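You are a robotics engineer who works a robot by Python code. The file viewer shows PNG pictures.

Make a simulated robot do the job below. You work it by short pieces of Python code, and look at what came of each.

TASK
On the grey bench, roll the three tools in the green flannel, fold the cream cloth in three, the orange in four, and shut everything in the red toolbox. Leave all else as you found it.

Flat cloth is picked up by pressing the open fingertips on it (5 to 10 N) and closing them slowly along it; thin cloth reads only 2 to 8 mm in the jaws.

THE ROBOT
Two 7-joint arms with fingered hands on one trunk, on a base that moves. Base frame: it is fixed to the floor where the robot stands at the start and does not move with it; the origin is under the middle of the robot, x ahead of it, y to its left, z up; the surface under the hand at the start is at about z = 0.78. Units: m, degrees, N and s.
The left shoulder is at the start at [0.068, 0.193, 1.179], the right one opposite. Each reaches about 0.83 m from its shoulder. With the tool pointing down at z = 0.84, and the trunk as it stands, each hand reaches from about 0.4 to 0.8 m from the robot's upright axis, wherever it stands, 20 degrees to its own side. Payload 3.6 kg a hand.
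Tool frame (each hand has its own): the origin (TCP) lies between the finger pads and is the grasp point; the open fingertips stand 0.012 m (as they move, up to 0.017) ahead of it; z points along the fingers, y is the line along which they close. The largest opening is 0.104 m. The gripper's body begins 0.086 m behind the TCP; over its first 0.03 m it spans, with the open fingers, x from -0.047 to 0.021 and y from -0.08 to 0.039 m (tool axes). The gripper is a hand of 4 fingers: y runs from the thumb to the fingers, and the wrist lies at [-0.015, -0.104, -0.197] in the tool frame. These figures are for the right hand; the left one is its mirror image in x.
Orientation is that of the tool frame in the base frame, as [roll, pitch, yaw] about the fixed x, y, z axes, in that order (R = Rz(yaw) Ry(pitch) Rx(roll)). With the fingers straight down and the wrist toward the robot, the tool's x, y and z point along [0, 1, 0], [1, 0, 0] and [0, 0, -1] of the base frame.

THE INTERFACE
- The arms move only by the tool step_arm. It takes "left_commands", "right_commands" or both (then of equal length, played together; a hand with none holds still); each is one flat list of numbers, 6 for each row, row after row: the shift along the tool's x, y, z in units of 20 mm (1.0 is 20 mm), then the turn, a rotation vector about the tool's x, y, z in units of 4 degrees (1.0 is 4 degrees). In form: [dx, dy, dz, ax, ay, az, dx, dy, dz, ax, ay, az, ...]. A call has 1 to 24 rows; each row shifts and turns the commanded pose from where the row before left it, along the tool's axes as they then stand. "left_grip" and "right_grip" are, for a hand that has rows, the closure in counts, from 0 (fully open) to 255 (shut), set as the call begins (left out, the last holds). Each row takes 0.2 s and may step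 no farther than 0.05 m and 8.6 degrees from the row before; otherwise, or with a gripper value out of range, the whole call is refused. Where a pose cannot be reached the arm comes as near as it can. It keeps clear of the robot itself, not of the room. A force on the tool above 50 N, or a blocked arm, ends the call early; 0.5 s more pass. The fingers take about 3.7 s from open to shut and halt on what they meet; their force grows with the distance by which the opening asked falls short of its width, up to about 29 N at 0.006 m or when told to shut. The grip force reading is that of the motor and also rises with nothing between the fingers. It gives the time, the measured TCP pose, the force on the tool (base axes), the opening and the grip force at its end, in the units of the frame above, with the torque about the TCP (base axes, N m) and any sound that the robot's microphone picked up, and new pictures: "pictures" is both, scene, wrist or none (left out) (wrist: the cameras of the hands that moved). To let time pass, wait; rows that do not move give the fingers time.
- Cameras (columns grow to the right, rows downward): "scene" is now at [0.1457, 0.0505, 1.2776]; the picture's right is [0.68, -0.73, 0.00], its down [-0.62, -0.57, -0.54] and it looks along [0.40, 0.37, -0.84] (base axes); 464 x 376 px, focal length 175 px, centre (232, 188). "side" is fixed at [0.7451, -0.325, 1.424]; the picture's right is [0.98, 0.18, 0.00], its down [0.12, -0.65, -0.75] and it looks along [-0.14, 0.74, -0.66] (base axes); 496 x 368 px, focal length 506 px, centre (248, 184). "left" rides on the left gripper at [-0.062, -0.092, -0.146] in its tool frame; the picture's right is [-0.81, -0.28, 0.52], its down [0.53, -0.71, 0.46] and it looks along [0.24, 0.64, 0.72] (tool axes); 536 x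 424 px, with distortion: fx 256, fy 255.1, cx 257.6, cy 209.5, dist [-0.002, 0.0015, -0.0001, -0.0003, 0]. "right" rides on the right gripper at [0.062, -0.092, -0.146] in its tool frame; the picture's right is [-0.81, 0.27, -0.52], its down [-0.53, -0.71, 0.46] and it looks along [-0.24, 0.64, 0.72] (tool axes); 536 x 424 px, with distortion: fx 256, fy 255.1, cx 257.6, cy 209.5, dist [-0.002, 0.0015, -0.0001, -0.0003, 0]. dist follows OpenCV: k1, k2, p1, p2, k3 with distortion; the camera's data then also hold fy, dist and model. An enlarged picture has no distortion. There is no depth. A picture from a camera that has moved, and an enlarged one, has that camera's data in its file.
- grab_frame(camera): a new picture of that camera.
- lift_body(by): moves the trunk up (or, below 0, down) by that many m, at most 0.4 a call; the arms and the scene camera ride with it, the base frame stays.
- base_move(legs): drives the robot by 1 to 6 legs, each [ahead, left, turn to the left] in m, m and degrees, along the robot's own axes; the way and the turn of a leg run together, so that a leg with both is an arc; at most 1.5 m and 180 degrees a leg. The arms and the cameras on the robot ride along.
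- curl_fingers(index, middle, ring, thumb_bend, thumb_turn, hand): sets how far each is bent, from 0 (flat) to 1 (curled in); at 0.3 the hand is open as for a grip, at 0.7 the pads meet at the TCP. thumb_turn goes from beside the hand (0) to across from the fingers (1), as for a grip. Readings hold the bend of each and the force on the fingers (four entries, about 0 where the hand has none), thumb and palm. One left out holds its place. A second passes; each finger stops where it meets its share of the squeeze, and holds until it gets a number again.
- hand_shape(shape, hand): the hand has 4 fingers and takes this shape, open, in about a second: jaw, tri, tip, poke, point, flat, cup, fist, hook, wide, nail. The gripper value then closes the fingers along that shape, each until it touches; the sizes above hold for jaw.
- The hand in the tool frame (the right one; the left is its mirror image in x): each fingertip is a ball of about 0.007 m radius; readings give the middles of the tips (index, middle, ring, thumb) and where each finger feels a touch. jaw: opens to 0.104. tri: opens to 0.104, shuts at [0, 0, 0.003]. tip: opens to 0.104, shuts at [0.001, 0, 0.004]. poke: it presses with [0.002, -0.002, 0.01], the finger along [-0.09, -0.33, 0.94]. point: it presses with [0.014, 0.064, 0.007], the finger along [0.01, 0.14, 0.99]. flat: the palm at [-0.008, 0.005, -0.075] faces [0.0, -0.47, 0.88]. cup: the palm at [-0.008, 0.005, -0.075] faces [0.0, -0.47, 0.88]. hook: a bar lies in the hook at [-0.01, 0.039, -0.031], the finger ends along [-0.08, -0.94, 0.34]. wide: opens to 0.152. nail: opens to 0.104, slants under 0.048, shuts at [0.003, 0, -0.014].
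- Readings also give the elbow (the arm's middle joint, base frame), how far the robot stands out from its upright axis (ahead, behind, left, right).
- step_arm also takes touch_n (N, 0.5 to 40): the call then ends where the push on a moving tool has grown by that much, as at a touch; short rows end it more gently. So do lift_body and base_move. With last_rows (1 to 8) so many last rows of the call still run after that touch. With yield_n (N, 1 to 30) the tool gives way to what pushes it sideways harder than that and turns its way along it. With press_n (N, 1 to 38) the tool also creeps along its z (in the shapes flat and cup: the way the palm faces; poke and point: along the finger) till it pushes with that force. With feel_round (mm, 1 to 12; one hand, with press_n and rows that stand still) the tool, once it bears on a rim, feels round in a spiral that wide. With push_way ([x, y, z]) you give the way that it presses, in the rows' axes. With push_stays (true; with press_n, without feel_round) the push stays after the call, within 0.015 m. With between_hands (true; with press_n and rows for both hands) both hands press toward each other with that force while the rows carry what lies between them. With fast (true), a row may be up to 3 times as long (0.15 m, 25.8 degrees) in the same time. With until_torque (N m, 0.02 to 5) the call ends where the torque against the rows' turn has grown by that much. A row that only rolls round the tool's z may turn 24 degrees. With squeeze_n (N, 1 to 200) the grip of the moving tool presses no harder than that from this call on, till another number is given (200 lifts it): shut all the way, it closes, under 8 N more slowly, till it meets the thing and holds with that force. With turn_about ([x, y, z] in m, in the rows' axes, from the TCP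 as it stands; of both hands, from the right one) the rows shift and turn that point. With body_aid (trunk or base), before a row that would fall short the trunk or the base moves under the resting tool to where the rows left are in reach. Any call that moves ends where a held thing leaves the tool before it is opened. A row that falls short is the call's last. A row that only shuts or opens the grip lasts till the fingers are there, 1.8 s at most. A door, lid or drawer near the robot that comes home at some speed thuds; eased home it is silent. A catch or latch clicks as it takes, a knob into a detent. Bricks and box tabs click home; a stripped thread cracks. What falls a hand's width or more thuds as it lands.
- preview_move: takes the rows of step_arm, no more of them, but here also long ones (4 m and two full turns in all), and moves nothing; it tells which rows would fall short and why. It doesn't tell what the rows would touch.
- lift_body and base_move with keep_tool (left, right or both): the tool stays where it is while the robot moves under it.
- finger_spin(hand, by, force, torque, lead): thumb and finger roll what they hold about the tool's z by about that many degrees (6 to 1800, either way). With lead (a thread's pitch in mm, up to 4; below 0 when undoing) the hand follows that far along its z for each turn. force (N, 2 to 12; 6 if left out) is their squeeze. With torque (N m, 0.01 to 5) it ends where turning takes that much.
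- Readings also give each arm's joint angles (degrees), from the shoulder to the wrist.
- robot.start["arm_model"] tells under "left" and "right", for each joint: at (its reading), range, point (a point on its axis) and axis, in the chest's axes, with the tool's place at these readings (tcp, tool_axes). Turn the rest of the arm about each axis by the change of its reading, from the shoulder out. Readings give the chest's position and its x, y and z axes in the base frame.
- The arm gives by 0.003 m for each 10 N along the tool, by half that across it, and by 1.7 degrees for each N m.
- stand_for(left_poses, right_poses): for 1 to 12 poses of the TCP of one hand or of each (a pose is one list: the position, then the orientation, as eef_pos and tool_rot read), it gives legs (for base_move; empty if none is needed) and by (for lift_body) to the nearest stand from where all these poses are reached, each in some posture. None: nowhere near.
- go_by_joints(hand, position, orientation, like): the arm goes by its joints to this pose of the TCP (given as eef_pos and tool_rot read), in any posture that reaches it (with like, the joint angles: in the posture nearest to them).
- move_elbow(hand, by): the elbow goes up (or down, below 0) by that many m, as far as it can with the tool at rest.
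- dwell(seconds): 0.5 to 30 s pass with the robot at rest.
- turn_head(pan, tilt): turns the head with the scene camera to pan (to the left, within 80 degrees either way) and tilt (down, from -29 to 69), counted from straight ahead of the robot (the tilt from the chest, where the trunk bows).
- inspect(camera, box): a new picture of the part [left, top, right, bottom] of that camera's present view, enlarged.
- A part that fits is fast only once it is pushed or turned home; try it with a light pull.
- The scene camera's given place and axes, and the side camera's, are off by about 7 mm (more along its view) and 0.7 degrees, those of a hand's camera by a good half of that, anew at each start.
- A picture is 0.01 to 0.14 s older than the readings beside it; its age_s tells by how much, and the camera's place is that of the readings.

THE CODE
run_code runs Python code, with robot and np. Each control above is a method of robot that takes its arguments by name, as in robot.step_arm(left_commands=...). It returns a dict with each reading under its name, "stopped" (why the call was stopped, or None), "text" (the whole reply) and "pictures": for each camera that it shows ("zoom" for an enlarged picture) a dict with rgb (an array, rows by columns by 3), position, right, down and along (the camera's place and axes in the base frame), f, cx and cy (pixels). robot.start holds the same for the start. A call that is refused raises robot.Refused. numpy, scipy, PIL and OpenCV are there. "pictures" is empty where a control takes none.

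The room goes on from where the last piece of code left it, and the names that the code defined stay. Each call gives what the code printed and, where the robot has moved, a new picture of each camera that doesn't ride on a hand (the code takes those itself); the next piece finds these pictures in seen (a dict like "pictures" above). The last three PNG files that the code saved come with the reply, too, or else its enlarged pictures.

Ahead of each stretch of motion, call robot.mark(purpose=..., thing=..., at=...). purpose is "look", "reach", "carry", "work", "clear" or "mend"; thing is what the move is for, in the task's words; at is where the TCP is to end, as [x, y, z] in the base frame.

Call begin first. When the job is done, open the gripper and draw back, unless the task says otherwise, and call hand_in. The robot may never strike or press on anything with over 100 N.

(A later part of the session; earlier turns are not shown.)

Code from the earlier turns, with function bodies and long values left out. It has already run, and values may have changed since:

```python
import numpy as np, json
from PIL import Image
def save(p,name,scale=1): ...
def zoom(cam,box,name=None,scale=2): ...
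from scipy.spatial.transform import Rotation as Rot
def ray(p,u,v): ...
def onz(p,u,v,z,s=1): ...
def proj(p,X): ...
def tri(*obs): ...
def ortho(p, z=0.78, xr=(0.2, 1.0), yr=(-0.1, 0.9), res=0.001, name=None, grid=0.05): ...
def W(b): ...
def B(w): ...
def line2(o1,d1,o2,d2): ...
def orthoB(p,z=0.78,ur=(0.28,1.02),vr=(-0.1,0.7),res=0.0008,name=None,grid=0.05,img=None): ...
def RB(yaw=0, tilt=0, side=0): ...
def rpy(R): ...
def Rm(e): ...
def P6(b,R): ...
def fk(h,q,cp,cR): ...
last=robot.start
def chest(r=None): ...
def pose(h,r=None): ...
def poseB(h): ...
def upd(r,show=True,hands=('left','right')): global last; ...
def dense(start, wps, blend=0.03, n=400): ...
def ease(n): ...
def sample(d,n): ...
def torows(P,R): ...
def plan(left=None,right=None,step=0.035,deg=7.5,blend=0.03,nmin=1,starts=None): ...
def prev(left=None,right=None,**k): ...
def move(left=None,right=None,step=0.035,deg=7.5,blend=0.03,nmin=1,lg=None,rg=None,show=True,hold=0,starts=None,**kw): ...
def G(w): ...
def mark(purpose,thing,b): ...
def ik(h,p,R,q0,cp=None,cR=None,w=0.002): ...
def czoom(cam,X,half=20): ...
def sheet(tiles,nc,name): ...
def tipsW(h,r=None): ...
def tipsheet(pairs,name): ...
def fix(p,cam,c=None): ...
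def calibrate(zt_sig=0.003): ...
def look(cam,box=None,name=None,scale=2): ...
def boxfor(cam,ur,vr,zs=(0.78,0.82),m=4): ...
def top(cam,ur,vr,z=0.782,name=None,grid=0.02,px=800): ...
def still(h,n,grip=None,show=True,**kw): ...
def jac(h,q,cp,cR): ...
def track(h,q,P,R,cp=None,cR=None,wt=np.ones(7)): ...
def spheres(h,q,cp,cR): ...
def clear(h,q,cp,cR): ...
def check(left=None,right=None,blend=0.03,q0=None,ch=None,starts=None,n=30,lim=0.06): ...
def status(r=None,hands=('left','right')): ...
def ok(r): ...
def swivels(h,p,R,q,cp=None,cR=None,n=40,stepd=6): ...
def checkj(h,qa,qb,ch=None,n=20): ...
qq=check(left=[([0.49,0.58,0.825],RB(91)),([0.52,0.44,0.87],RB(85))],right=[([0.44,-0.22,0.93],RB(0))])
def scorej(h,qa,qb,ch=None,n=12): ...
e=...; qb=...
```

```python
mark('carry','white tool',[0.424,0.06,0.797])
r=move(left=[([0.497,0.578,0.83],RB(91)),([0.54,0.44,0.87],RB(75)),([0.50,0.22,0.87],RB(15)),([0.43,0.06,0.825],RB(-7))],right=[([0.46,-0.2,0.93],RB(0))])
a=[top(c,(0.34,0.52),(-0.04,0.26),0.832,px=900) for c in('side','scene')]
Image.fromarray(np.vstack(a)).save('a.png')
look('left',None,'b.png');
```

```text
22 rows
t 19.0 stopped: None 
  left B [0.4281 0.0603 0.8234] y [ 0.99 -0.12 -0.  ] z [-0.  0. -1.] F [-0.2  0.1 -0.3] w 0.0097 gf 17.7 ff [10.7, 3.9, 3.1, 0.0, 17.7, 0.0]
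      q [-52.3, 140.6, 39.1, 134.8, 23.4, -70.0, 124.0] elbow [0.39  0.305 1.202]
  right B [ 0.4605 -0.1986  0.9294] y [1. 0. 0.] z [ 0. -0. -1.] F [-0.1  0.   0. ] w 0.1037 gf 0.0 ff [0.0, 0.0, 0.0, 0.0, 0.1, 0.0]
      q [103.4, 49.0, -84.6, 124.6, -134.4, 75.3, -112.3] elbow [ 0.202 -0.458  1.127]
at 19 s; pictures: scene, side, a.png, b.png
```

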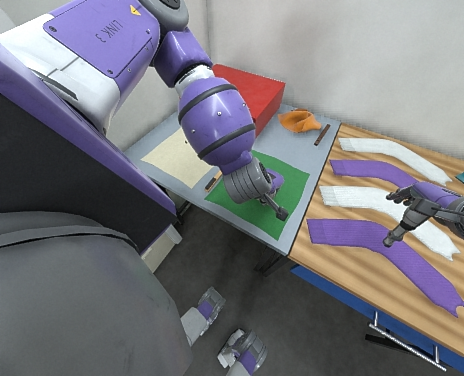

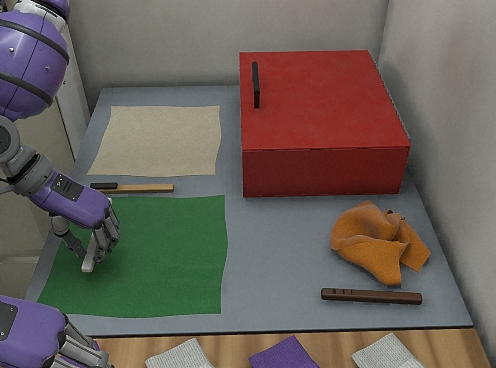

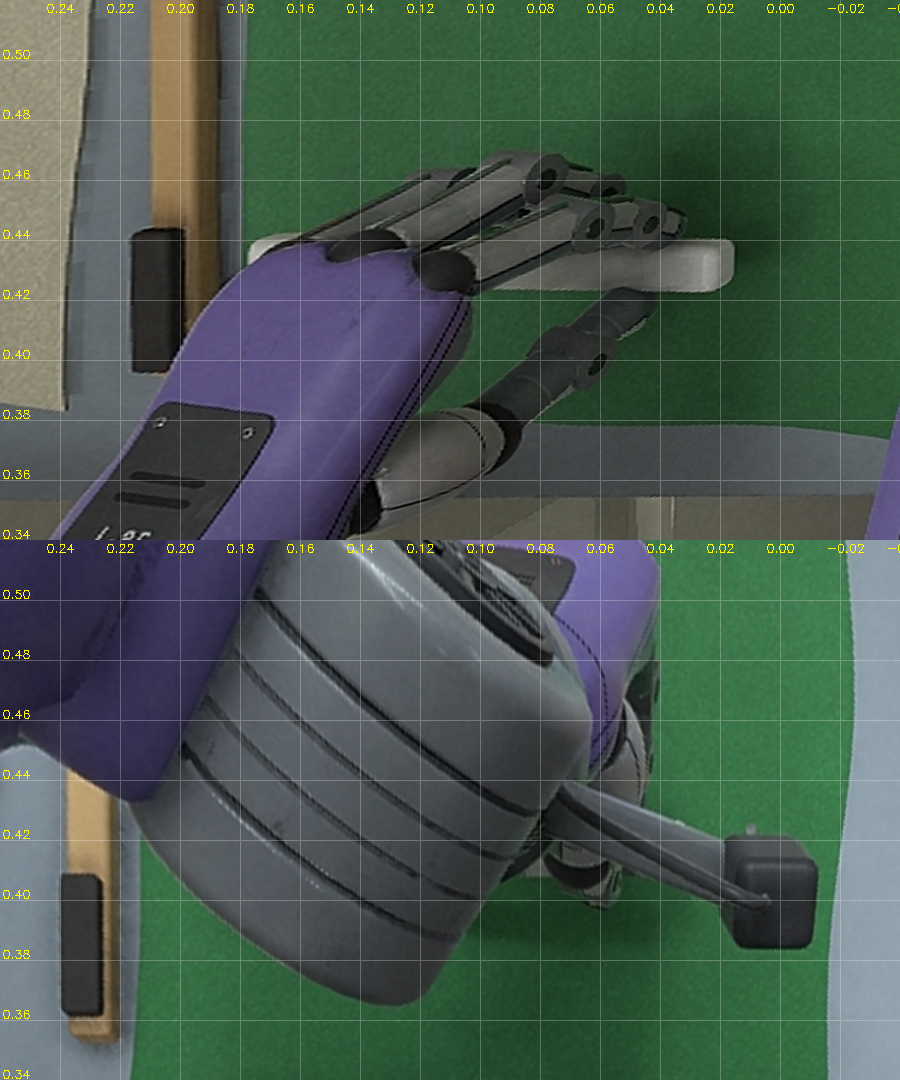

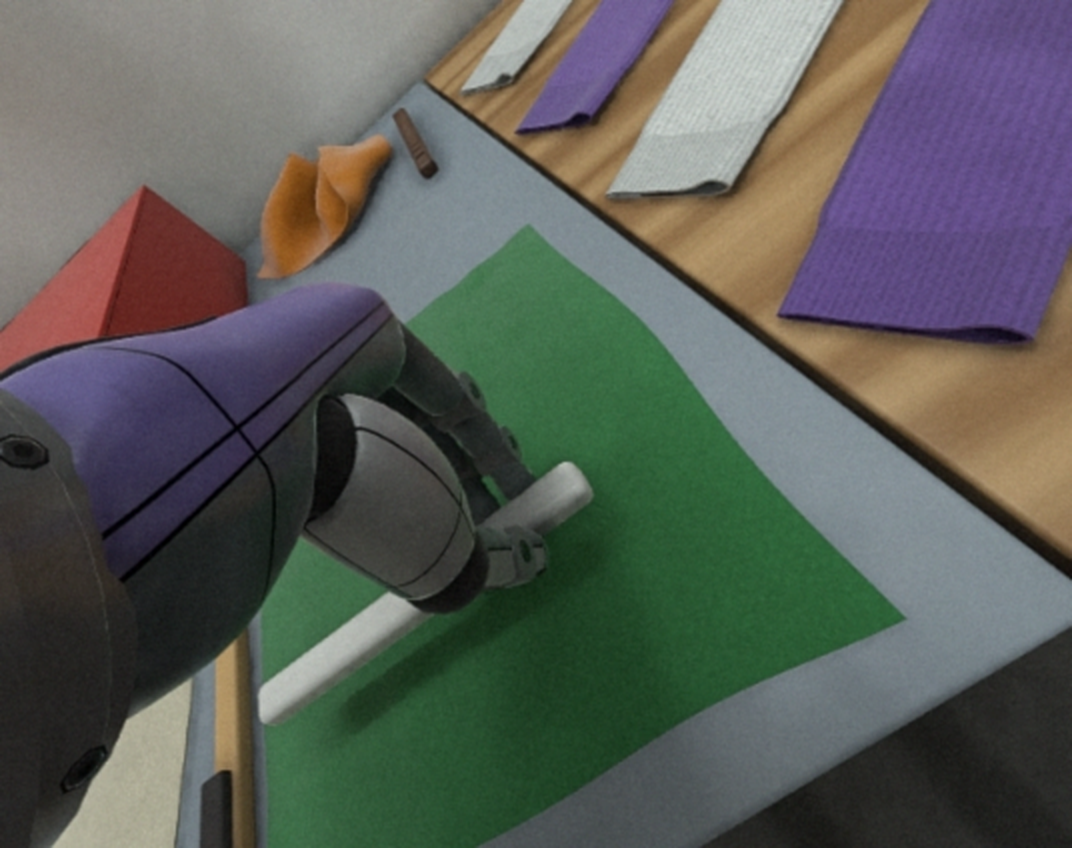

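```python
pL=look('left'); 
e1=B(onz(pL,574,479,0.821,2)); e2=B(onz(pL,272,702,0.821,2)); print(e1,e2,np.linalg.norm(e1-e2))
a=[top(c,(0.36,0.48),(0.0,0.22),0.822,px=900) for c in('side','left')]
Image.fromarray(np.vstack(a)).save('a.png')
```

```text
[0.4257 0.0342 0.821 ] [0.4272 0.1846 0.821 ] 0.150432518607152
at 19 s; pictures: a.png
```

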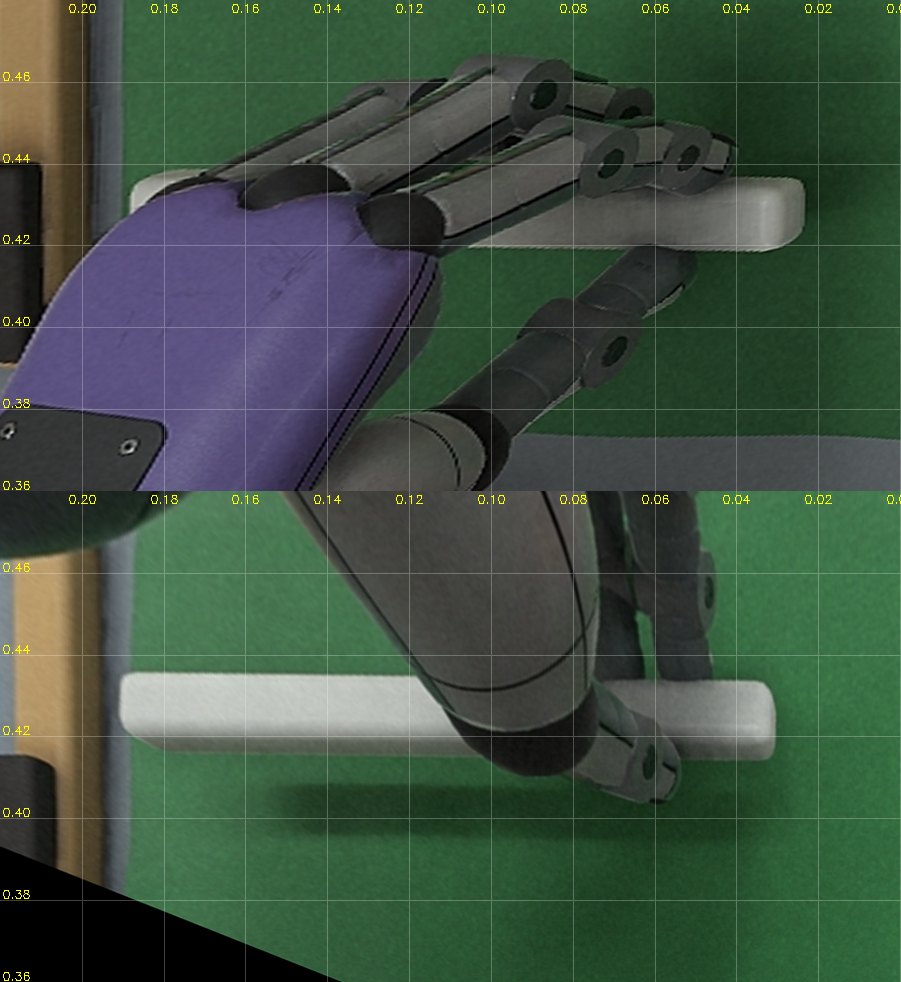

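```python
ok(move(left=[([0.428,0.058,0.796],RB(-6.5))],step=0.012))
mark('clear','white tool',[0.44,0.07,0.88])
still('left',1,G(0.03))
a=[top(c,(0.33,0.50),(-0.04,0.26),0.792,px=900) for c in('side','left')]
Image.fromarray(np.vstack(a)).save('a.png')
# plan the stand for the brown tool
def chest_at(ub,vb,phi,dz=0):
    Rz=Rot.from_euler('z',phi+11.5,degrees=True).as_matrix(); cp0,cR0=chest(robot.start)
    return W([ub,vb,0])+Rz@(cp0-[-0.0015,0,0])+[0,0,dz],Rz@cR0
for st in [(0.10,0.10,-45,0),(0.12,0.10,-40,0),(0.10,0.10,-35,-0.1),(0.10,0.05,-45,-0.08)]:
    ch=chest_at(*st); sh=fk('left',last['left_joint angles'],*ch)[2][1]
    for side in(0,10):
        p=W([0.84,-0.003,0.793]);R=RB(-95,0,side); wr=p+R@np.array([0.015,-0.104,-0.197])
        print(st,side,'shoulder',B(sh),'wrist dist',np.linalg.norm(wr-sh).round(3))
q=np.array(last['left_joint angles']);
for e in (2,10,20,30,40,50): q[3]=e; pts=fk('left',q,*chest())[2]; print(e,np.linalg.norm(pts[5]-pts[1]))
```

```text
4 rows
t 20.3 stopped: None 
  left B [0.428  0.0582 0.7957] y [ 0.99 -0.11  0.  ] z [ 0.  0. -1.] F [-0.  -0.1 -0.3] w 0.0094 gf 17.9 ff [10.6, 3.8, 3.6, 0.1, 18.1, 0.0]
      q [-57.6, 142.6, 39.1, 131.2, 19.7, -70.9, 126.4] elbow [0.395 0.295 1.179]
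t 21.6 stopped: None 
  left B [0.4282 0.0581 0.796 ] y [ 0.99 -0.11  0.  ] z [ 0.  0. -1.] F [0.  0.  0.1] w 0.0293 gf 0.1 ff [0.0, 0.0, 0.0, 0.0, 0.1, 0.1]
      q [-57.6, 142.6, 39.1, 131.2, 19.7, -70.9, 126.3] elbow [0.395 0.294 1.179]
(0.1, 0.1, -45, 0) 0 shoulder [0.2853 0.1871 1.1794] wrist dist 0.615
(0.1, 0.1, -45, 0) 10 shoulder [0.2853 0.1871 1.1794] wrist dist 0.583
(0.12, 0.1, -40, 0) 0 shoulder [0.297  0.2029 1.1794] wrist dist 0.607
(0.12, 0.1, -40, 0) 10 shoulder [0.297  0.2029 1.1794] wrist dist 0.574
(0.1, 0.1, -35, -0.1) 0 shoulder [0.2674 0.2179 1.0794] wrist dist 0.615
(0.1, 0.1, -35, -0.1) 10 shoulder [0.2674 0.2179 1.0794] wrist dist 0.581
(0.1, 0.05, -45, -0.08) 0 shoulder [0.2853 0.1371 1.0994] wrist dist 0.59
(0.1, 0.05, -45, -0.08) 10 shoulder [0.2853 0.1371 1.0994] wrist dist 0.556
2 0.6009795079152216
10 0.6028627043033374
20 0.6010931527654629
30 0.5947561404909253
40 0.583900124330576
50 0.5686081459064439
at 22 s; pictures: scene, side, a.png
```

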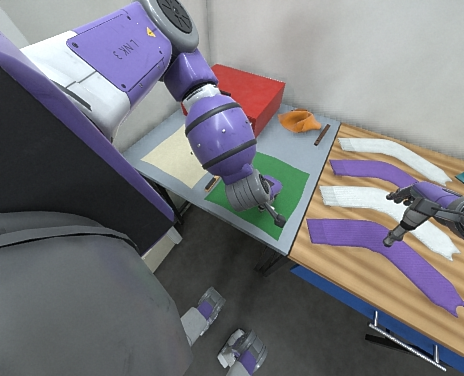

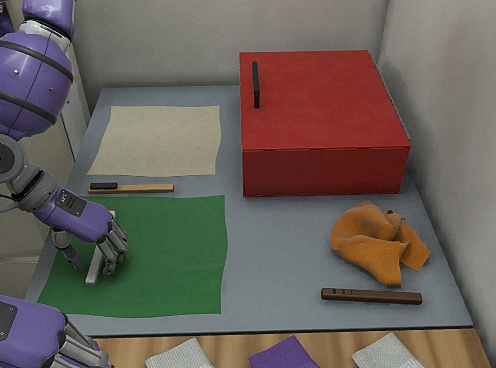

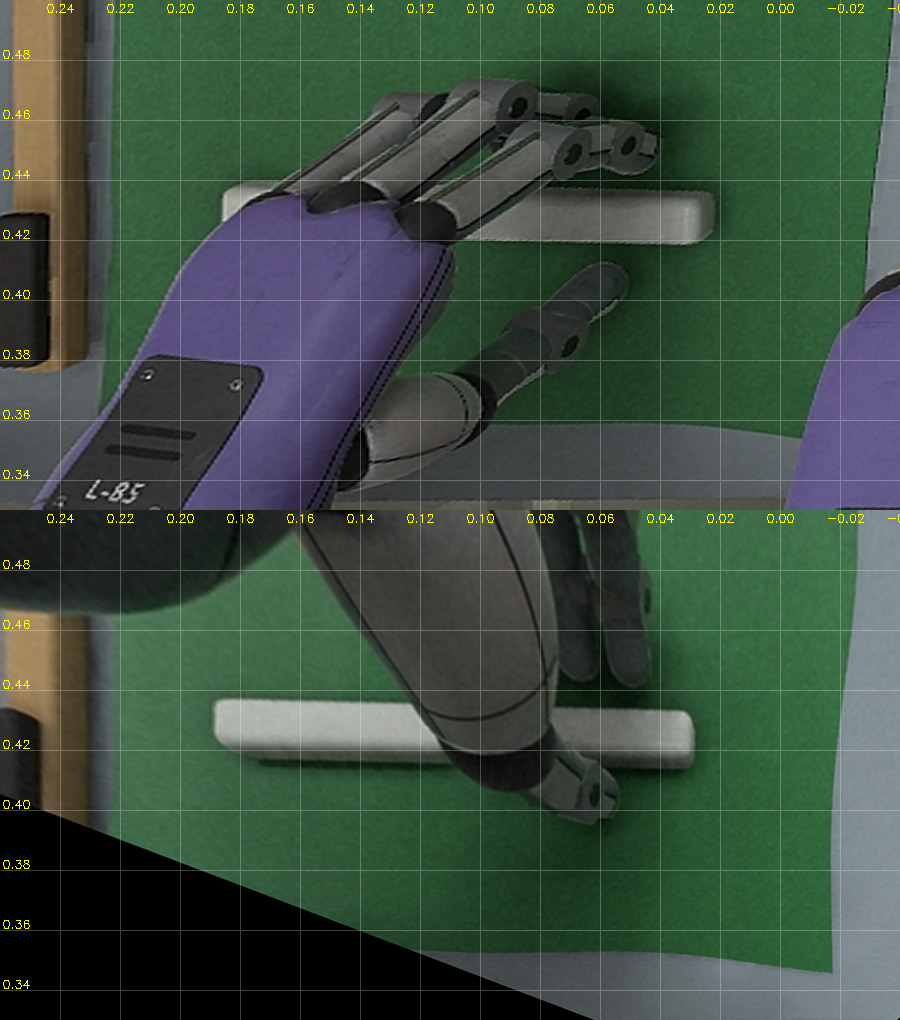

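```python
look('right',None,'a.png')
q1=check(left=[([0.435,0.065,0.85],RB(-7)),([0.50,0.14,0.89],RB(-20))])
ch=chest_at(0.12,0.07,-45)
print(B(fk('left',q1['left'],*ch)[0]),B(fk('right',last['right_joint angles'],*ch)[0]))
q2=check(left=[([0.80,-0.005,0.87],RB(-90,0,8)),([0.825,-0.001,0.83],RB(-95,0,8)),([0.825,-0.001,0.793],RB(-95,0,8))],q0=q1,ch=ch)
for q in swivels('left',W([0.825,-0.001,0.83]),RB(-95,0,8),[60,40,-40,60,0,-80,30],*ch,stepd=16):
    print(q.round(0),B(fk('left',q,*ch)[2][3]).round(3),scorej('left',q1['left'],q,ch))
```

```text
left end q [-25. 123.  23. 128.  36. -38.  89.] elbow [0.31  0.395 1.267] margins [  8.   4. 108.   7. 128.  44.  46.] {}
[ 0.6154 -0.0904  0.8913] [ 0.3952 -0.3507  0.9305]
left end q [-53. 133.  10.  59.  33.  40.  56.] elbow [0.618 0.163 1.188] margins [ 13.  14. 124.  16. 125.  75.  83.] {}
[ 123.   63. -135.   64.  159.  -39.  -92.] [0.609 0.233 1.176] (0.015, np.float64(0.757))
[ 118.   65. -124.   64.  150.  -40.  -88.] [0.607 0.242 1.164] (0.027, np.float64(0.77))
[ 111.   67. -113.   64.  142.  -42.  -83.] [0.604 0.248 1.152] (0.028, np.float64(0.783))
[ 104.   67. -102.   64.  134.  -44.  -80.] [0.601 0.254 1.14 ] (0.035, np.float64(0.793))
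[ 96.  68. -90.  64. 127. -46. -77.] [0.598 0.258 1.128] (0.038, np.float64(0.802))
[ 89.  67. -78.  64. 121. -49. -75.] [0.594 0.26  1.116] (0.044, np.float64(0.811))
[ 81.  67. -66.  64. 115. -52. -73.] [0.59  0.262 1.102] (0.052, np.float64(0.818))
[ 74.  65. -54.  64. 108. -55. -71.] [0.586 0.261 1.087] (0.059, np.float64(0.823))
[ 68.  62. -42.  64. 101. -59. -70.] [0.581 0.259 1.071] (0.063, np.float64(0.827))
[ 63.  59. -30.  64.  94. -64. -69.] [0.575 0.254 1.053] (0.067, np.float64(0.83))
[ 59.  54. -19.  64.  86. -69. -69.] [0.569 0.245 1.034] (0.07, np.float64(0.83))
[ 57.  49.  -8.  64.  77. -75. -70.] [0.562 0.231 1.015] (0.066, np.float64(0.83))
[ 57.  43.   2.  64.  68. -81. -72.] [0.555 0.212 0.998] (0.058, np.float64(0.83))
[ 58.  38.  11.  64.  59. -86. -75.] [0.548 0.19  0.984] (0.056, np.float64(0.83))
[ 60.  32.  20.  64.  49. -91. -78.] [0.543 0.165 0.976] (0.049, np.float64(0.83))
[ 63.  27.  29.  64.  39. -96. -83.] [0.539 0.138 0.972] (0.049, np.float64(0.83))
[ 66.  22.  38.  64.  29. -99. -88.] [0.537 0.111 0.974] (0.046, np.float64(0.83))
[  70.   17.   46.   64.   18. -102.  -94.] [0.537 0.086 0.98 ] (0.045, np.float64(0.83))
[  75.   14.   54.   64.    8. -103. -100.] [0.537 0.063 0.991] (0.036, np.float64(0.83))
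[  80.   11.   63.   64.   -3. -103. -106.] [0.54  0.042 1.006] (0.025, np.float64(0.83))
[  85.    9.   71.   64.  -14. -103. -112.] [0.543 0.025 1.024] (0.021, np.float64(0.83))
[  90.    7.   80.   64.  -24. -101. -118.] [0.548 0.011 1.045] (0.014, np.float64(0.824))
[  96.    7.   89.   64.  -34.  -98. -124.] [0.554 0.002 1.069] (0.002, np.float64(0.817))
[ 102.    7.   98.   64.  -44.  -94. -128.] [ 0.561 -0.003  1.094] (-0.01, np.float64(0.809))
[ 107.    8.  107.   64.  -54.  -89. -133.] [ 0.568 -0.002  1.119] (-0.02, np.float64(0.799))
[ 113.   11.  117.   64.  -64.  -83. -136.] [0.577 0.004 1.145] (-0.026, np.float64(0.788))
[ 118.   14.  126.   64.  -73.  -77. -138.] [0.585 0.016 1.168] (-0.027, np.float64(0.776))
[ 123.   18.  135.   64.  -83.  -71. -140.] [0.592 0.032 1.189] (-0.036, np.float64(0.763))
[ 127.   22.  143.   64.  -93.  -65. -140.] [0.6   0.053 1.206] (-0.036, np.float64(0.75))
at 22 s; pictures: a.png
```

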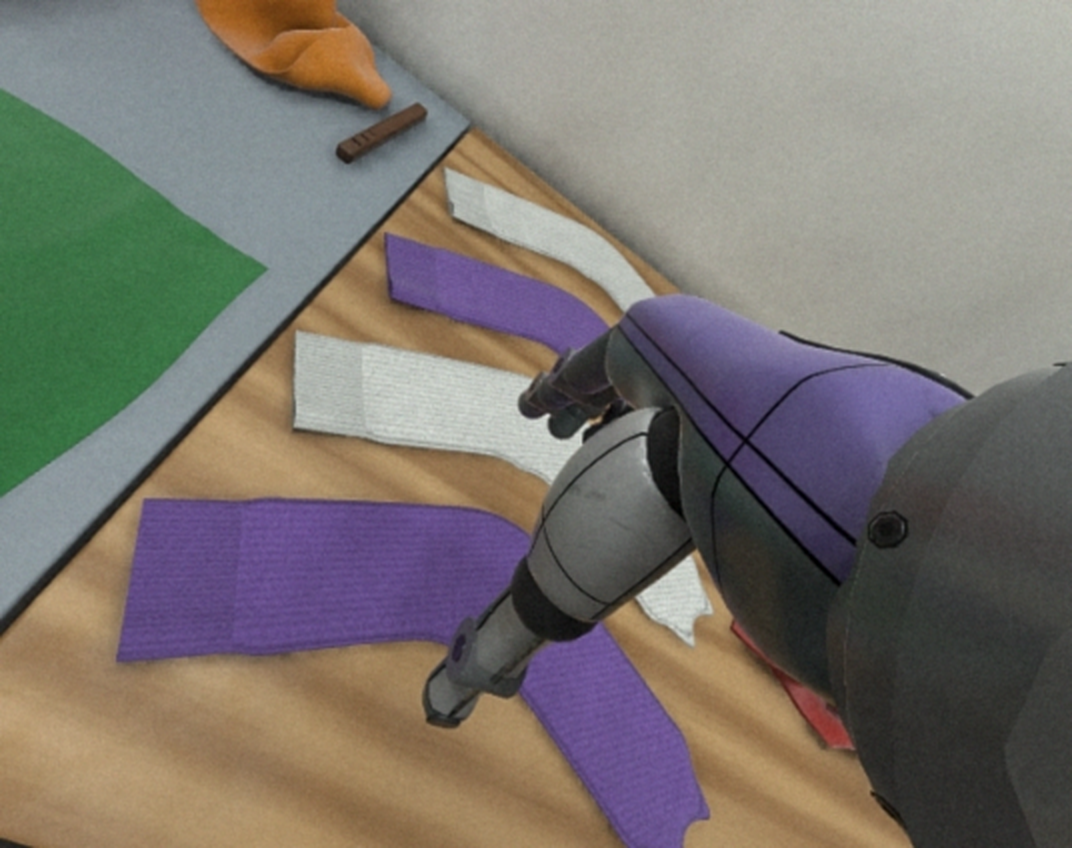

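```python
def basenow():
    x,y,h=last['robot x, y, heading']; b=B([x,y,0]); return b[0],b[1],h-11.5
def goto(ub,vb,phi,**kw):
    x,y,h=last['robot x, y, heading']; d=W([ub,vb,0])[:2]-[x,y]; th=np.radians(phi+11.5-h); a=-(np.radians(h)+th/2)
    v=np.array([[np.cos(a),-np.sin(a)],[np.sin(a),np.cos(a)]])@d/np.sinc(th/2/np.pi)
    r=upd(robot.base_move(legs=[[float(v[0]),float(v[1]),float(np.degrees(th))]],**kw)); print('base',np.round(basenow(),3)); return r
ok(move(left=[([0.432,0.06,0.84],RB(-7)),([0.50,0.14,0.89],RB(-20))],lg=G(0.038)))
mark('reach','brown tool',[0.825,-0.001,0.793])
r=goto(0.12,0.07,-45)
```

```text
7 rows
t 23.5 stopped: None 
  left B [0.5    0.1405 0.8899] y [ 0.94 -0.34  0.  ] z [ 0. -0. -1.] F [-0.3  0.5  0.1] w 0.0367 gf 0.1 ff [0.0, 0.0, 0.1, 0.1, 0.1, 0.1]
      q [-23.9, 123.4, 21.7, 128.2, 34.7, -37.8, 90.1] elbow [0.311 0.393 1.27 ]
t 26.1 stopped: None 
  left B [ 0.6145 -0.0969  0.8898] y [ 0.58 -0.81  0.  ] z [ 0. -0. -1.] F [-0.2  0.4  0.3] w 0.0367 gf 0.0 ff [0.1, 0.0, 0.0, 0.0, 0.0, 0.1]
      q [-24.0, 123.4, 21.8, 128.2, 34.7, -38.0, 90.2] elbow [0.602 0.218 1.27 ]
  right B [ 0.3898 -0.3546  0.93  ] y [ 0.83 -0.56  0.  ] z [ 0. -0. -1.] F [ 0.1  0.1 -0.1] w 0.1037 gf 0.0 ff [0.0, 0.0, 0.0, 0.1, 0.0, 0.1]
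      q [103.5, 49.1, -84.5, 124.7, -134.3, 75.3, -112.3] elbow [ 0.029 -0.422  1.127]
base [  0.124   0.072 -46.3  ]
at 26 s; pictures: scene, side
```

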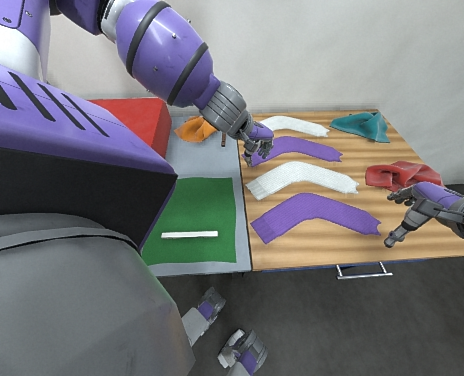

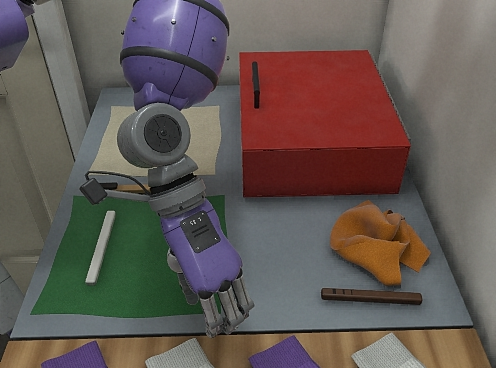

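```python
def gj(h,b,R,like,lim=0.02,zmin=0.80,run=True):
    q,e=ik(h,W(b),R,np.array(like,float)); sc=scorej(h,last[h+'_joint angles'],q); print('target q',q.round(0),'err',round(e,4),'clear,zmin',sc)
    if not run: return q
    assert sc[0]>lim and sc[1]>zmin
    return upd(robot.go_by_joints(hand=h,position=W(b).tolist(),orientation=rpy(R),like=q.tolist()),hands=(h,))
r=gj('left',[0.832,-0.002,0.84],RB(-95,0,6),[57,49,-8,64,77,-75,-70])
a=[top(c,(0.76,0.96),(-0.05,0.05),0.793,px=700) for c in('side','scene','left')]
Image.fromarray(np.hstack(a)).save('a.png')
TP=tipsheet([('side','left',0)],'b.png')
```

```text
target q [ 60.  50.  -8.  60.  78. -78. -70.] err 0.0 clear,zmin (0.075, np.float64(0.84))
t 29.4 stopped: None 
  left B [ 0.832  -0.0028  0.8396] y [-0.09 -1.   -0.  ] z [ 0.1  -0.01 -0.99] F [ 0.1 -0.   0.1] w 0.0367 gf 0.1 ff [0.0, 0.0, 0.0, 0.0, 0.0, 0.0]
      q [60.5, 49.5, -7.9, 60.2, 77.4, -77.9, -70.2] elbow [0.572 0.219 1.022]
at 29 s; pictures: scene, side, a.png, b.png
```

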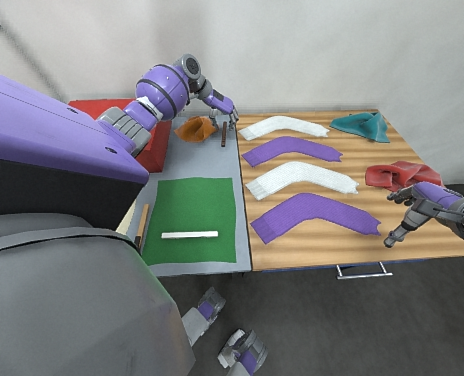

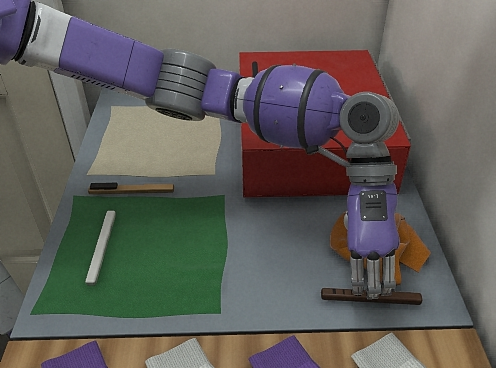

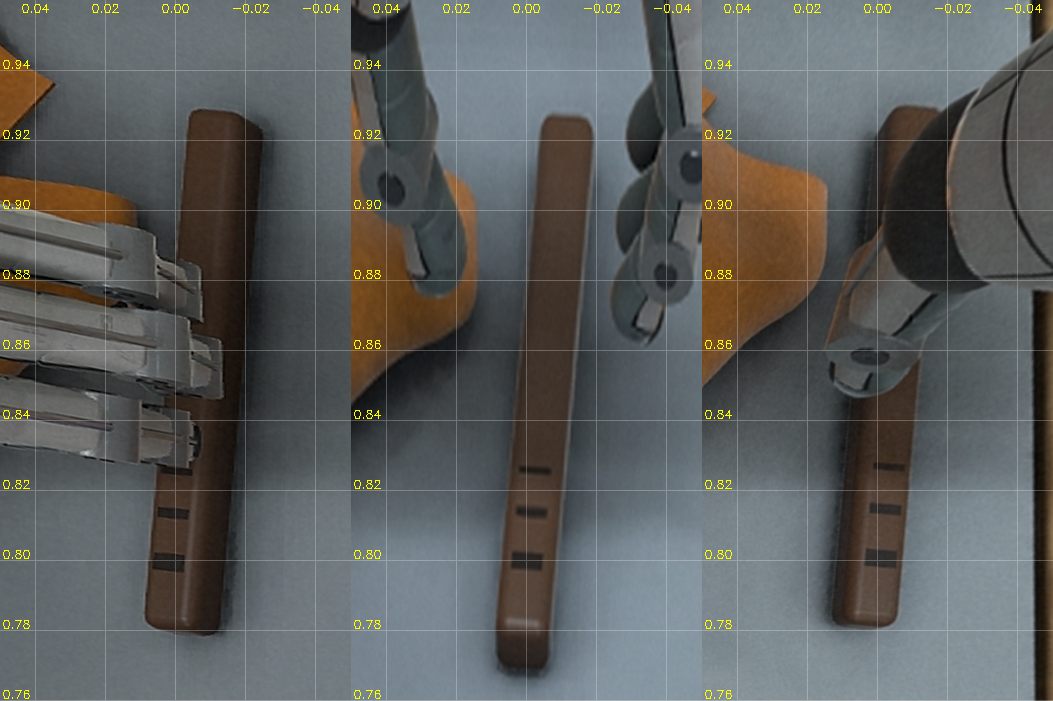

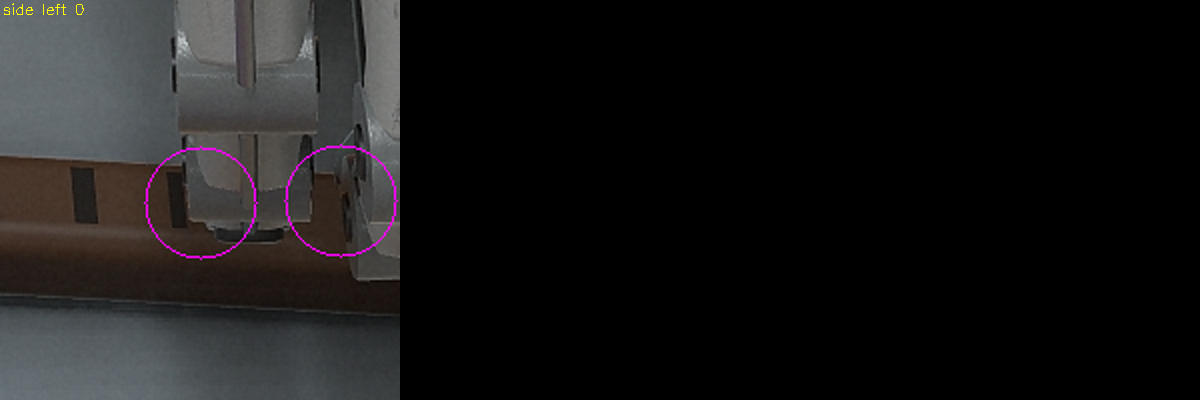

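```python
L=[([0.841,-0.004,0.815],RB(-95,0,2)),([0.842,-0.004,0.7932],RB(-95,0,1))]
check(left=L)
ok(move(left=L,step=0.012))
a=[top(c,(0.72,0.96),(-0.06,0.06),0.793,px=700) for c in('side','scene')]
Image.fromarray(np.hstack(a)).save('a.png')
```

```text
left end q [ 71.  44. -12.  37.  76. -78. -82.] elbow [0.586 0.172 1.033] margins [ 99.  67. 135.  35.  87.  36.  90.] {}
5 rows
t 30.8 stopped: None 
  left B [ 0.8418 -0.0037  0.7937] y [-0.09 -1.    0.01] z [ 0.02 -0.01 -1.  ] F [ 0.1 -0.  -0.1] w 0.0367 gf 0.1 ff [0.1, 0.0, 0.1, 0.0, 0.0, 0.1]
      q [70.6, 43.8, -11.5, 37.9, 75.9, -77.9, -82.1] elbow [0.584 0.174 1.031]
at 31 s; pictures: scene, side, a.png
```

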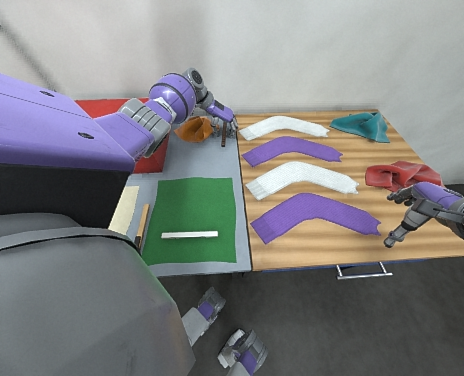

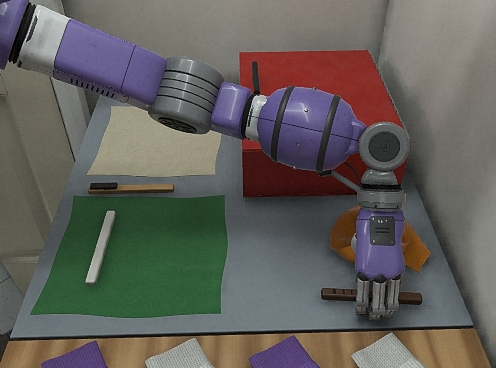

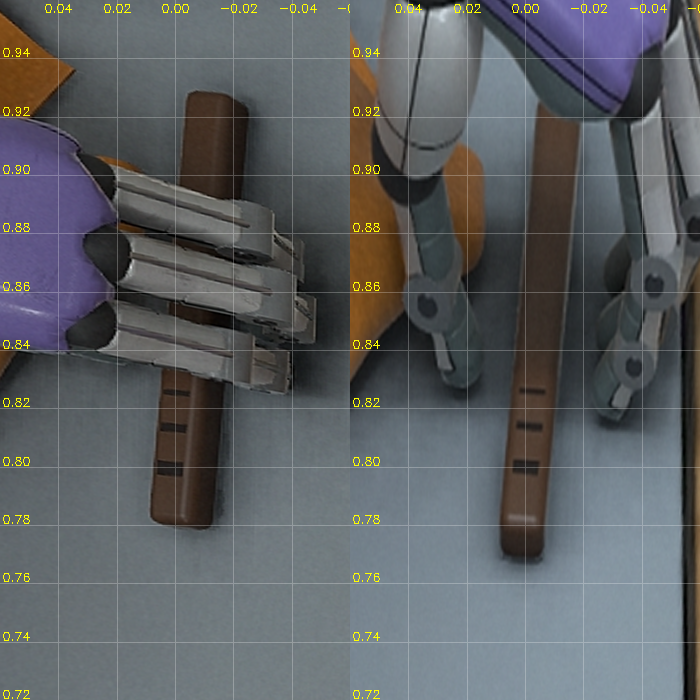

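```python
r=still('left',1,255,squeeze_n=14); print(r.get('left_touch'))
a=[top(c,(0.72,0.96),(-0.06,0.06),0.793,px=700) for c in('side','scene','left')]
Image.fromarray(np.hstack(a)).save('a.png')
def seq(v): return [([0.378,v,0.793],RB(0)),([0.40,v,0.85],RB(0,-10)),([0.46,v,0.82],RB(0,-25)),([0.52,v,0.86],RB(0)),([0.60,v,0.793],RB(0)),([0.50,v,0.93],RB(0,10)),([0.31,v,0.83],RB(0,25))]
for st in [(-0.06,0.06,0),(-0.09,0.06,0),(-0.08,0.02,8)]:
    ch=chest_at(*st); print(st)
    for like in ([30,25,-25,120,0,-99,30],[20,8,-10,120,-10,-97,15]):
        qL,e=ik('left',W([0.378,0.205,0.83]),RB(0),np.array(like,float),*ch)
        print('  start',qL.round(0),B(fk('left',qL,*ch)[2][3]).round(2)); check(left=seq(0.205),q0={'left':qL},ch=ch,n=50)
    qR,e=ik('right',W([0.378,0.011,0.83]),RB(0),np.array(last['right_joint angles']),*ch)
    check(right=seq(0.011),q0={'right':qR},ch=ch,n=50)
```

```text
t 32.7 stopped: None 
  left B [ 0.8419 -0.0037  0.794 ] y [-0.09 -1.    0.01] z [ 0.02 -0.01 -1.  ] F [-0.1  0.1  0.5] w 0.0082 gf 14.1 ff [9.7, 2.8, 2.1, 0.0, 14.6, 0.0]
      q [70.5, 43.8, -11.5, 38.1, 75.9, -77.9, -82.0] elbow [0.585 0.175 1.031]
[[-0.0068, 0.0047, 0.005], [0.0116, 0.0039, 0.0026], [0.0283, 0.0033, 0.0009], [-0.0005, -0.0109, 0.0031]]
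(-0.06, 0.06, 0)
  start [ 32.  23. -21. 130.   6. -92.  30.] [0.06 0.36 0.89]
left end q [ -1.  27. -23. 142. -28. -56.  44.] elbow [-0.101  0.385  0.918] margins [ 65.  34. 124.   1. 136.   9. 128.] {'box': (0.033, 'knuck', 25)}
  start [ 27.   6. -10. 130.  -1. -93.  12.] [0.04 0.28 0.87]
left end q [ -7.   9. -12. 142. -18. -47.  19.] elbow [-0.142  0.293  0.908] margins [ 59.  25. 135.   1. 146.   6. 153.] {'box': (0.033, 'knuck', 25)}
right end q [  78.   33. -111.  136. -203.  108.  -78.] elbow [ 0.219 -0.278  0.997] margins [ 70.  42.  36.   8. -39.   7.  56.] {}
(-0.09, 0.06, 0)
  start [ 37.  21. -21. 124.   8. -91.  29.] [0.06 0.36 0.89]
left end q [  5.  26. -22. 139. -24. -57.  41.] elbow [-0.103  0.379  0.904] margins [ 71.  32. 124.   5. 140.  12. 131.] {'box': (0.033, 'knuck', 25)}
  start [ 32.   5. -10. 124.  -1. -92.  11.] [0.04 0.28 0.87]
left end q [ -1.   8. -12. 139. -15. -50.  18.] elbow [-0.139  0.29   0.892] margins [ 65.  24. 135.   5. 149.   9. 154.] {'box': (0.033, 'knuck', 25)}
right end q [  80.   34. -108.  133. -199.  102.  -78.] elbow [ 0.193 -0.284  1.007] margins [ 68.  37.  39.  11. -35.  13.  50.] {}
(-0.08, 0.02, 8)
  start [ 40.  20. -24. 121.  12. -89.  24.] [0.04 0.33 0.9 ]
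left end q [  8.  27. -21. 137. -13. -53.  33.] elbow [-0.124  0.34   0.903] margins [ 74.  27. 121.   7. 143.  14. 139.] {'box': (0.033, 'knuck', 25)}
  start [ 35.   5. -12. 121.   3. -91.   7.] [0.03 0.25 0.87]
left end q [  3.  10. -11. 137.  -4. -50.   9.] elbow [-0.145  0.253  0.887] margins [ 69.  21. 135.   7. 158.  11. 163.] {'box': (0.033, 'knuck', 25)}
right end q [  80.   31. -110.  134. -198.  113.  -73.] elbow [ 0.251 -0.266  1.   ] margins [ 70.  46.  37.  10. -34.   2.  59.] {}
at 33 s; pictures: scene, side, a.png
```

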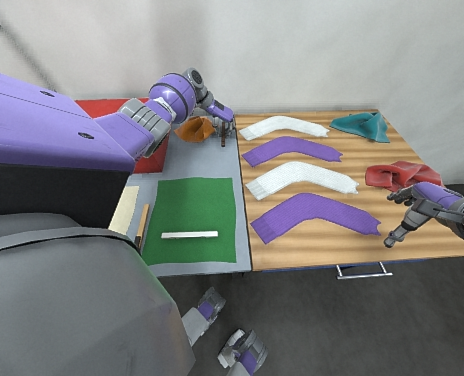

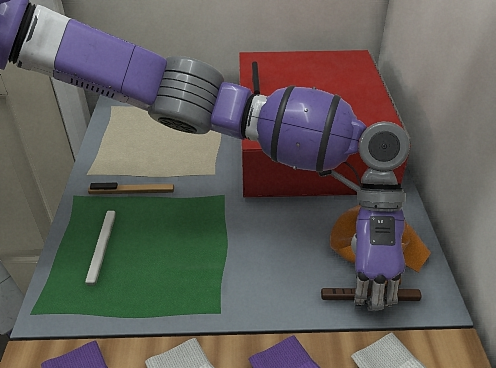

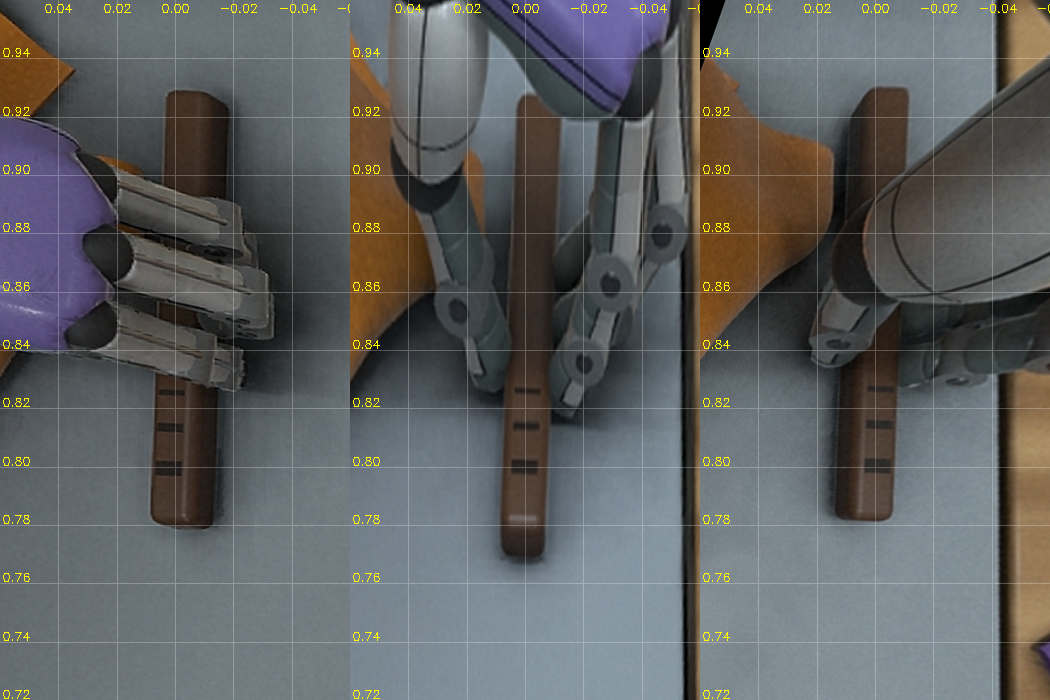

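```python
def checkbase(h,q,a,b,keep=True,n=15,lim=0.07):
    q=np.array(q,float); ch=chest_at(*a); p,R,_=fk(h,q,*ch); best={}
    for i,f in enumerate(np.linspace(0,1,n)):
        ch=chest_at(*(np.array(a)*(1-f)+np.array(b)*f))
        if keep: q=track(h,q,[p],[R],*ch)[0]
        for o,v in clear(h,q,*ch).items():
            if v[0]<best.get(o,(9,))[0]: best[o]=(*v,i)
    p,R,pts=fk(h,q,*ch); print(h,'after base: q',q.round(0),'tcp',B(p).round(3),'elbow',B(pts[3]).round(3),{o:v for o,v in best.items() if v[0]<lim}); return q
ST=(-0.09,0.08,0)
Lb=[([0.835,-0.004,0.84],RB(-95)),([0.70,0.02,0.87],RB(-65)),([0.58,0.04,0.87],RB(-35))]
qq=check(left=Lb,right=[([0.30,-0.44,0.92],RB(-40))])
qL=checkbase('left',qq['left'],basenow(),ST); qR=checkbase('right',qq['right'],basenow(),ST,keep=False)
ch=chest_at(*ST)
q3=check(left=[([0.46,0.09,0.85],RB(-3)),([0.445,0.095,0.805],RB(-3))],q0={'left':qL},ch=ch)
for yw in(90,-90):
    q4=check(left=[([0.445,0.10,0.85],RB(0)),([0.455,0.25,0.84],RB(yw)),([0.455,0.251,0.793],RB(yw))],q0=q3,ch=ch)
    q5=check(left=[([0.455,0.25,0.84],RB(yw)),([0.437,0.108,0.85],RB(0)),([0.437,0.108,0.806],RB(0)),([0.43,0.12,0.86],RB(0)),([0.378,0.205,0.84],RB(0))],q0=q4,ch=ch)
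print(robot.stand_for(left_poses=[P6([0.2,0.2,0.8],RB(0,-20))],right_poses=[P6([0.2,0.0,0.8],RB(0,-20))])['text'])
```

```text
left end q [  0.  38.  20. 147.  29. -86.  31.] elbow [0.394 0.355 0.953] margins [ 66.  61. 124.  -3.  85.  29.  90.] {}
right end q [ 101.   69.  -84.  125. -131.   63. -122.] elbow [-0.077 -0.405  1.144] margins [67. 72. 62. 18. 30. 40. 50.] {}
left after base: q [ 84.  -1. -38.  54.  33. -66.  -4.] tcp [0.582 0.038 0.871] elbow [0.253 0.247 1.029] {}
right after base: q [ 101.   69.  -84.  125. -131.   63. -122.] tcp [ 0.401 -0.147  0.921] elbow [ 0.113 -0.394  1.144] {}
left end q [ 55.  10. -41. 100.   2. -85.  40.] elbow [0.143 0.307 0.914] margins [ 86.  22. 106.  44. 131.  26. 132.] {}
left end q [  61.   -3.  -21.   74.  -29. -116.   97.] elbow [0.174 0.246 0.935] margins [107.  20. 106.  40. 134.  -7.  75.] {}
left end q [ 43.  26. -30. 125.  10. -93.  38.] elbow [0.082 0.396 0.91 ] margins [107.  20. 107.  19. 134.  -7.  75.] {'lever': (0.052, 'upper', 30)}
left end q [ 70.  30. -35.  67.  80. -84. -75.] elbow [0.187 0.414 0.991] margins [ 98.  32. 106.  38.  83.  23.  97.] {'lever': (0.001, 'upper', 21)}
left end q [ 45.  28. -32. 125.  11. -92.  41.] elbow [0.087 0.406 0.917] margins [ 98.  35. 105.  19.  83.  19.  97.] {'door': (0.058, 'upper', 7), 'lever': (-0.002, 'upper', 7)}
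legs: [[-0.075, -0.075, 0.0]]
by: 0.1
at 33 s; pictures: scene, side
```

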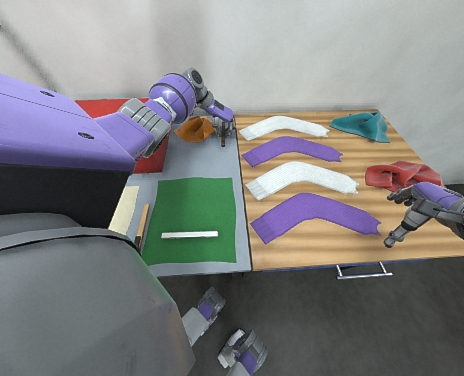

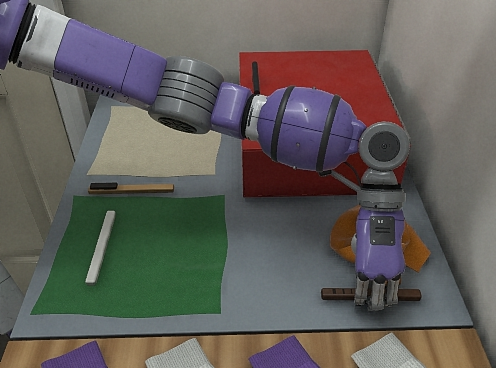

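```python
ST=(-0.075,0.03,5)
Lb=[([0.835,-0.004,0.84],RB(-95)),([0.72,0.0,0.865],RB(-70)),([0.61,0.0,0.865],RB(-40))]
qq=check(left=Lb,right=[([0.33,-0.42,0.92],RB(-40))])
qL=checkbase('left',qq['left'],basenow(),ST); qR=checkbase('right',qq['right'],basenow(),ST,keep=False)
ch=chest_at(*ST)
q3=check(left=[([0.46,0.09,0.85],RB(-3)),([0.445,0.095,0.805],RB(-3))],q0={'left':qL},ch=ch)
for yw in(90,-90):
    q4=check(left=[([0.445,0.10,0.85],RB(0)),([0.455,0.25,0.84],RB(yw)),([0.455,0.251,0.793],RB(yw))],q0=q3,ch=ch)
    q5=check(left=[([0.455,0.25,0.84],RB(yw)),([0.437,0.108,0.85],RB(0)),([0.437,0.108,0.806],RB(0)),([0.43,0.12,0.86],RB(0)),([0.378,0.205,0.84],RB(0))],q0=q4,ch=ch)
prev(left=Lb,right=[([0.33,-0.42,0.92],RB(-40))])
```

```text
left end q [ 12.  43.  11. 138.  31. -84.  30.] elbow [0.442 0.329 0.955] margins [ 78.  66. 133.   6.  86.  31.  90.] {}
right end q [ 102.   63.  -84.  124. -133.   68. -117.] elbow [-0.044 -0.414  1.136] margins [67. 72. 62. 19. 30. 40. 55.] {}
left after base: q [ 94. -11. -37.  29.  42. -57. -21.] tcp [ 0.612 -0.003  0.866] elbow [0.269 0.174 1.079] {}
right after base: q [ 102.   63.  -84.  124. -133.   68. -117.] tcp [ 0.437 -0.118  0.921] elbow [ 0.197 -0.405  1.137] {}
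left end q [ 54.  13. -42. 103.   6. -83.  37.] elbow [0.131 0.293 0.914] margins [ 76.  12. 105.  27. 122.  27. 135.] {}
left end q [  60.   -1.  -23.   77.  -27. -115.   94.] elbow [0.169 0.23  0.931] margins [108.  22. 105.  37. 137.  -6.  78.] {}
left end q [ 43.  30. -29. 125.  16. -89.  35.] elbow [0.063 0.38  0.919] margins [108.  22. 107.  19. 137.  -6.  78.] {}
left end q [ 73.  29. -38.  63.  81. -86. -81.] elbow [0.182 0.383 0.999] margins [ 96.  35. 105.  36.  81.  24.  91.] {'lever': (0.028, 'upper', 20)}
left end q [ 44.  32. -32. 125.  17. -88.  38.] elbow [0.067 0.391 0.927] margins [ 96.  38. 104.  19.  81.  21.  91.] {'lever': (0.025, 'upper', 7)}
12 rows: every row is in reach
left fingertips at the last pose, as now bent (base frame): [[0.604, 0.111, 0.86], [0.612, 0.126, 0.862], [0.619, 0.142, 0.864], [0.584, 0.128, 0.862]]
right fingertips at the last pose, as now bent (base frame): [[0.461, -0.368, 0.917], [0.454, -0.384, 0.916], [0.446, -0.399, 0.92], [0.355, -0.318, 0.918]]
at 33 s; pictures: scene, side
```

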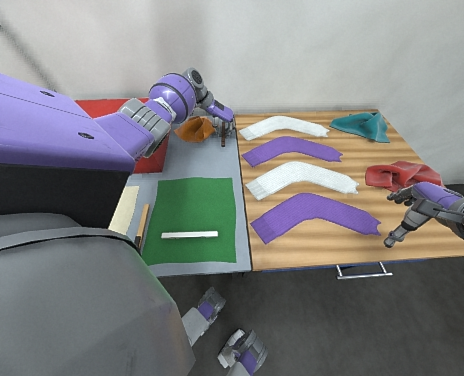

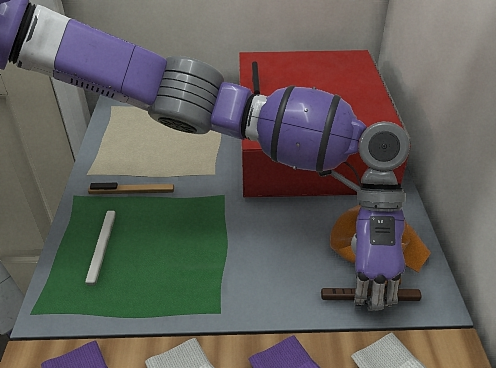

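```python
Lb=[([0.835,-0.004,0.84],RB(-95)),([0.72,0.0,0.865],RB(-70)),([0.60,0.005,0.86],RB(-38))]
mark('carry','brown tool',[0.445,0.095,0.805])
ok(move(left=Lb,right=[([0.30,-0.44,0.92],RB(-40))]))
r=goto(-0.07,0.03,5,keep_tool='left')
r=upd(robot.turn_head(pan=8,tilt=40),False)
```

```text
12 rows
t 35.7 stopped: None 
  left B [0.6002 0.005  0.861 ] y [ 0.79 -0.61 -0.  ] z [-0.  0. -1.] F [-0.1  0.5 -0.2] w 0.0074 gf 13.9 ff [9.6, 2.5, 2.9, 0.0, 15.0, 0.0]
      q [9.9, 41.7, 10.8, 140.3, 28.3, -85.0, 32.1] elbow [0.432 0.332 0.95 ]
  right B [ 0.3004 -0.44    0.9198] y [ 0.77 -0.64  0.  ] z [ 0. -0. -1.] F [ 0.1 -0.   0.1] w 0.1037 gf 0.0 ff [0.0, 0.0, 0.0, 0.1, 0.0, 0.1]
      q [100.3, 69.2, -82.7, 125.0, -130.9, 63.8, -121.8] elbow [-0.077 -0.405  1.14 ]
t 43.7 stopped: None 
  left B [0.5958 0.01   0.8602] y [ 0.8  -0.6  -0.01] z [-0.  0. -1.] F [-0.3  0.1 -0.2] w 0.0074 gf 13.9 ff [9.6, 2.5, 3.1, 0.0, 15.0, 0.0]
      q [87.2, -7.8, -37.0, 43.3, 36.2, -62.2, -13.7] elbow [0.255 0.194 1.043]
  right B [ 0.4352 -0.1493  0.9199] y [0.98 0.2  0.  ] z [ 0.  0. -1.] F [0.  0.2 0. ] w 0.1037 gf 0.1 ff [0.1, 0.0, 0.0, 0.0, 0.1, 0.0]
      q [100.3, 69.2, -82.8, 125.0, -130.9, 63.9, -121.8] elbow [ 0.174 -0.424  1.14 ]
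base [-0.072  0.027  5.9  ]
at 45 s; pictures: scene, side
```

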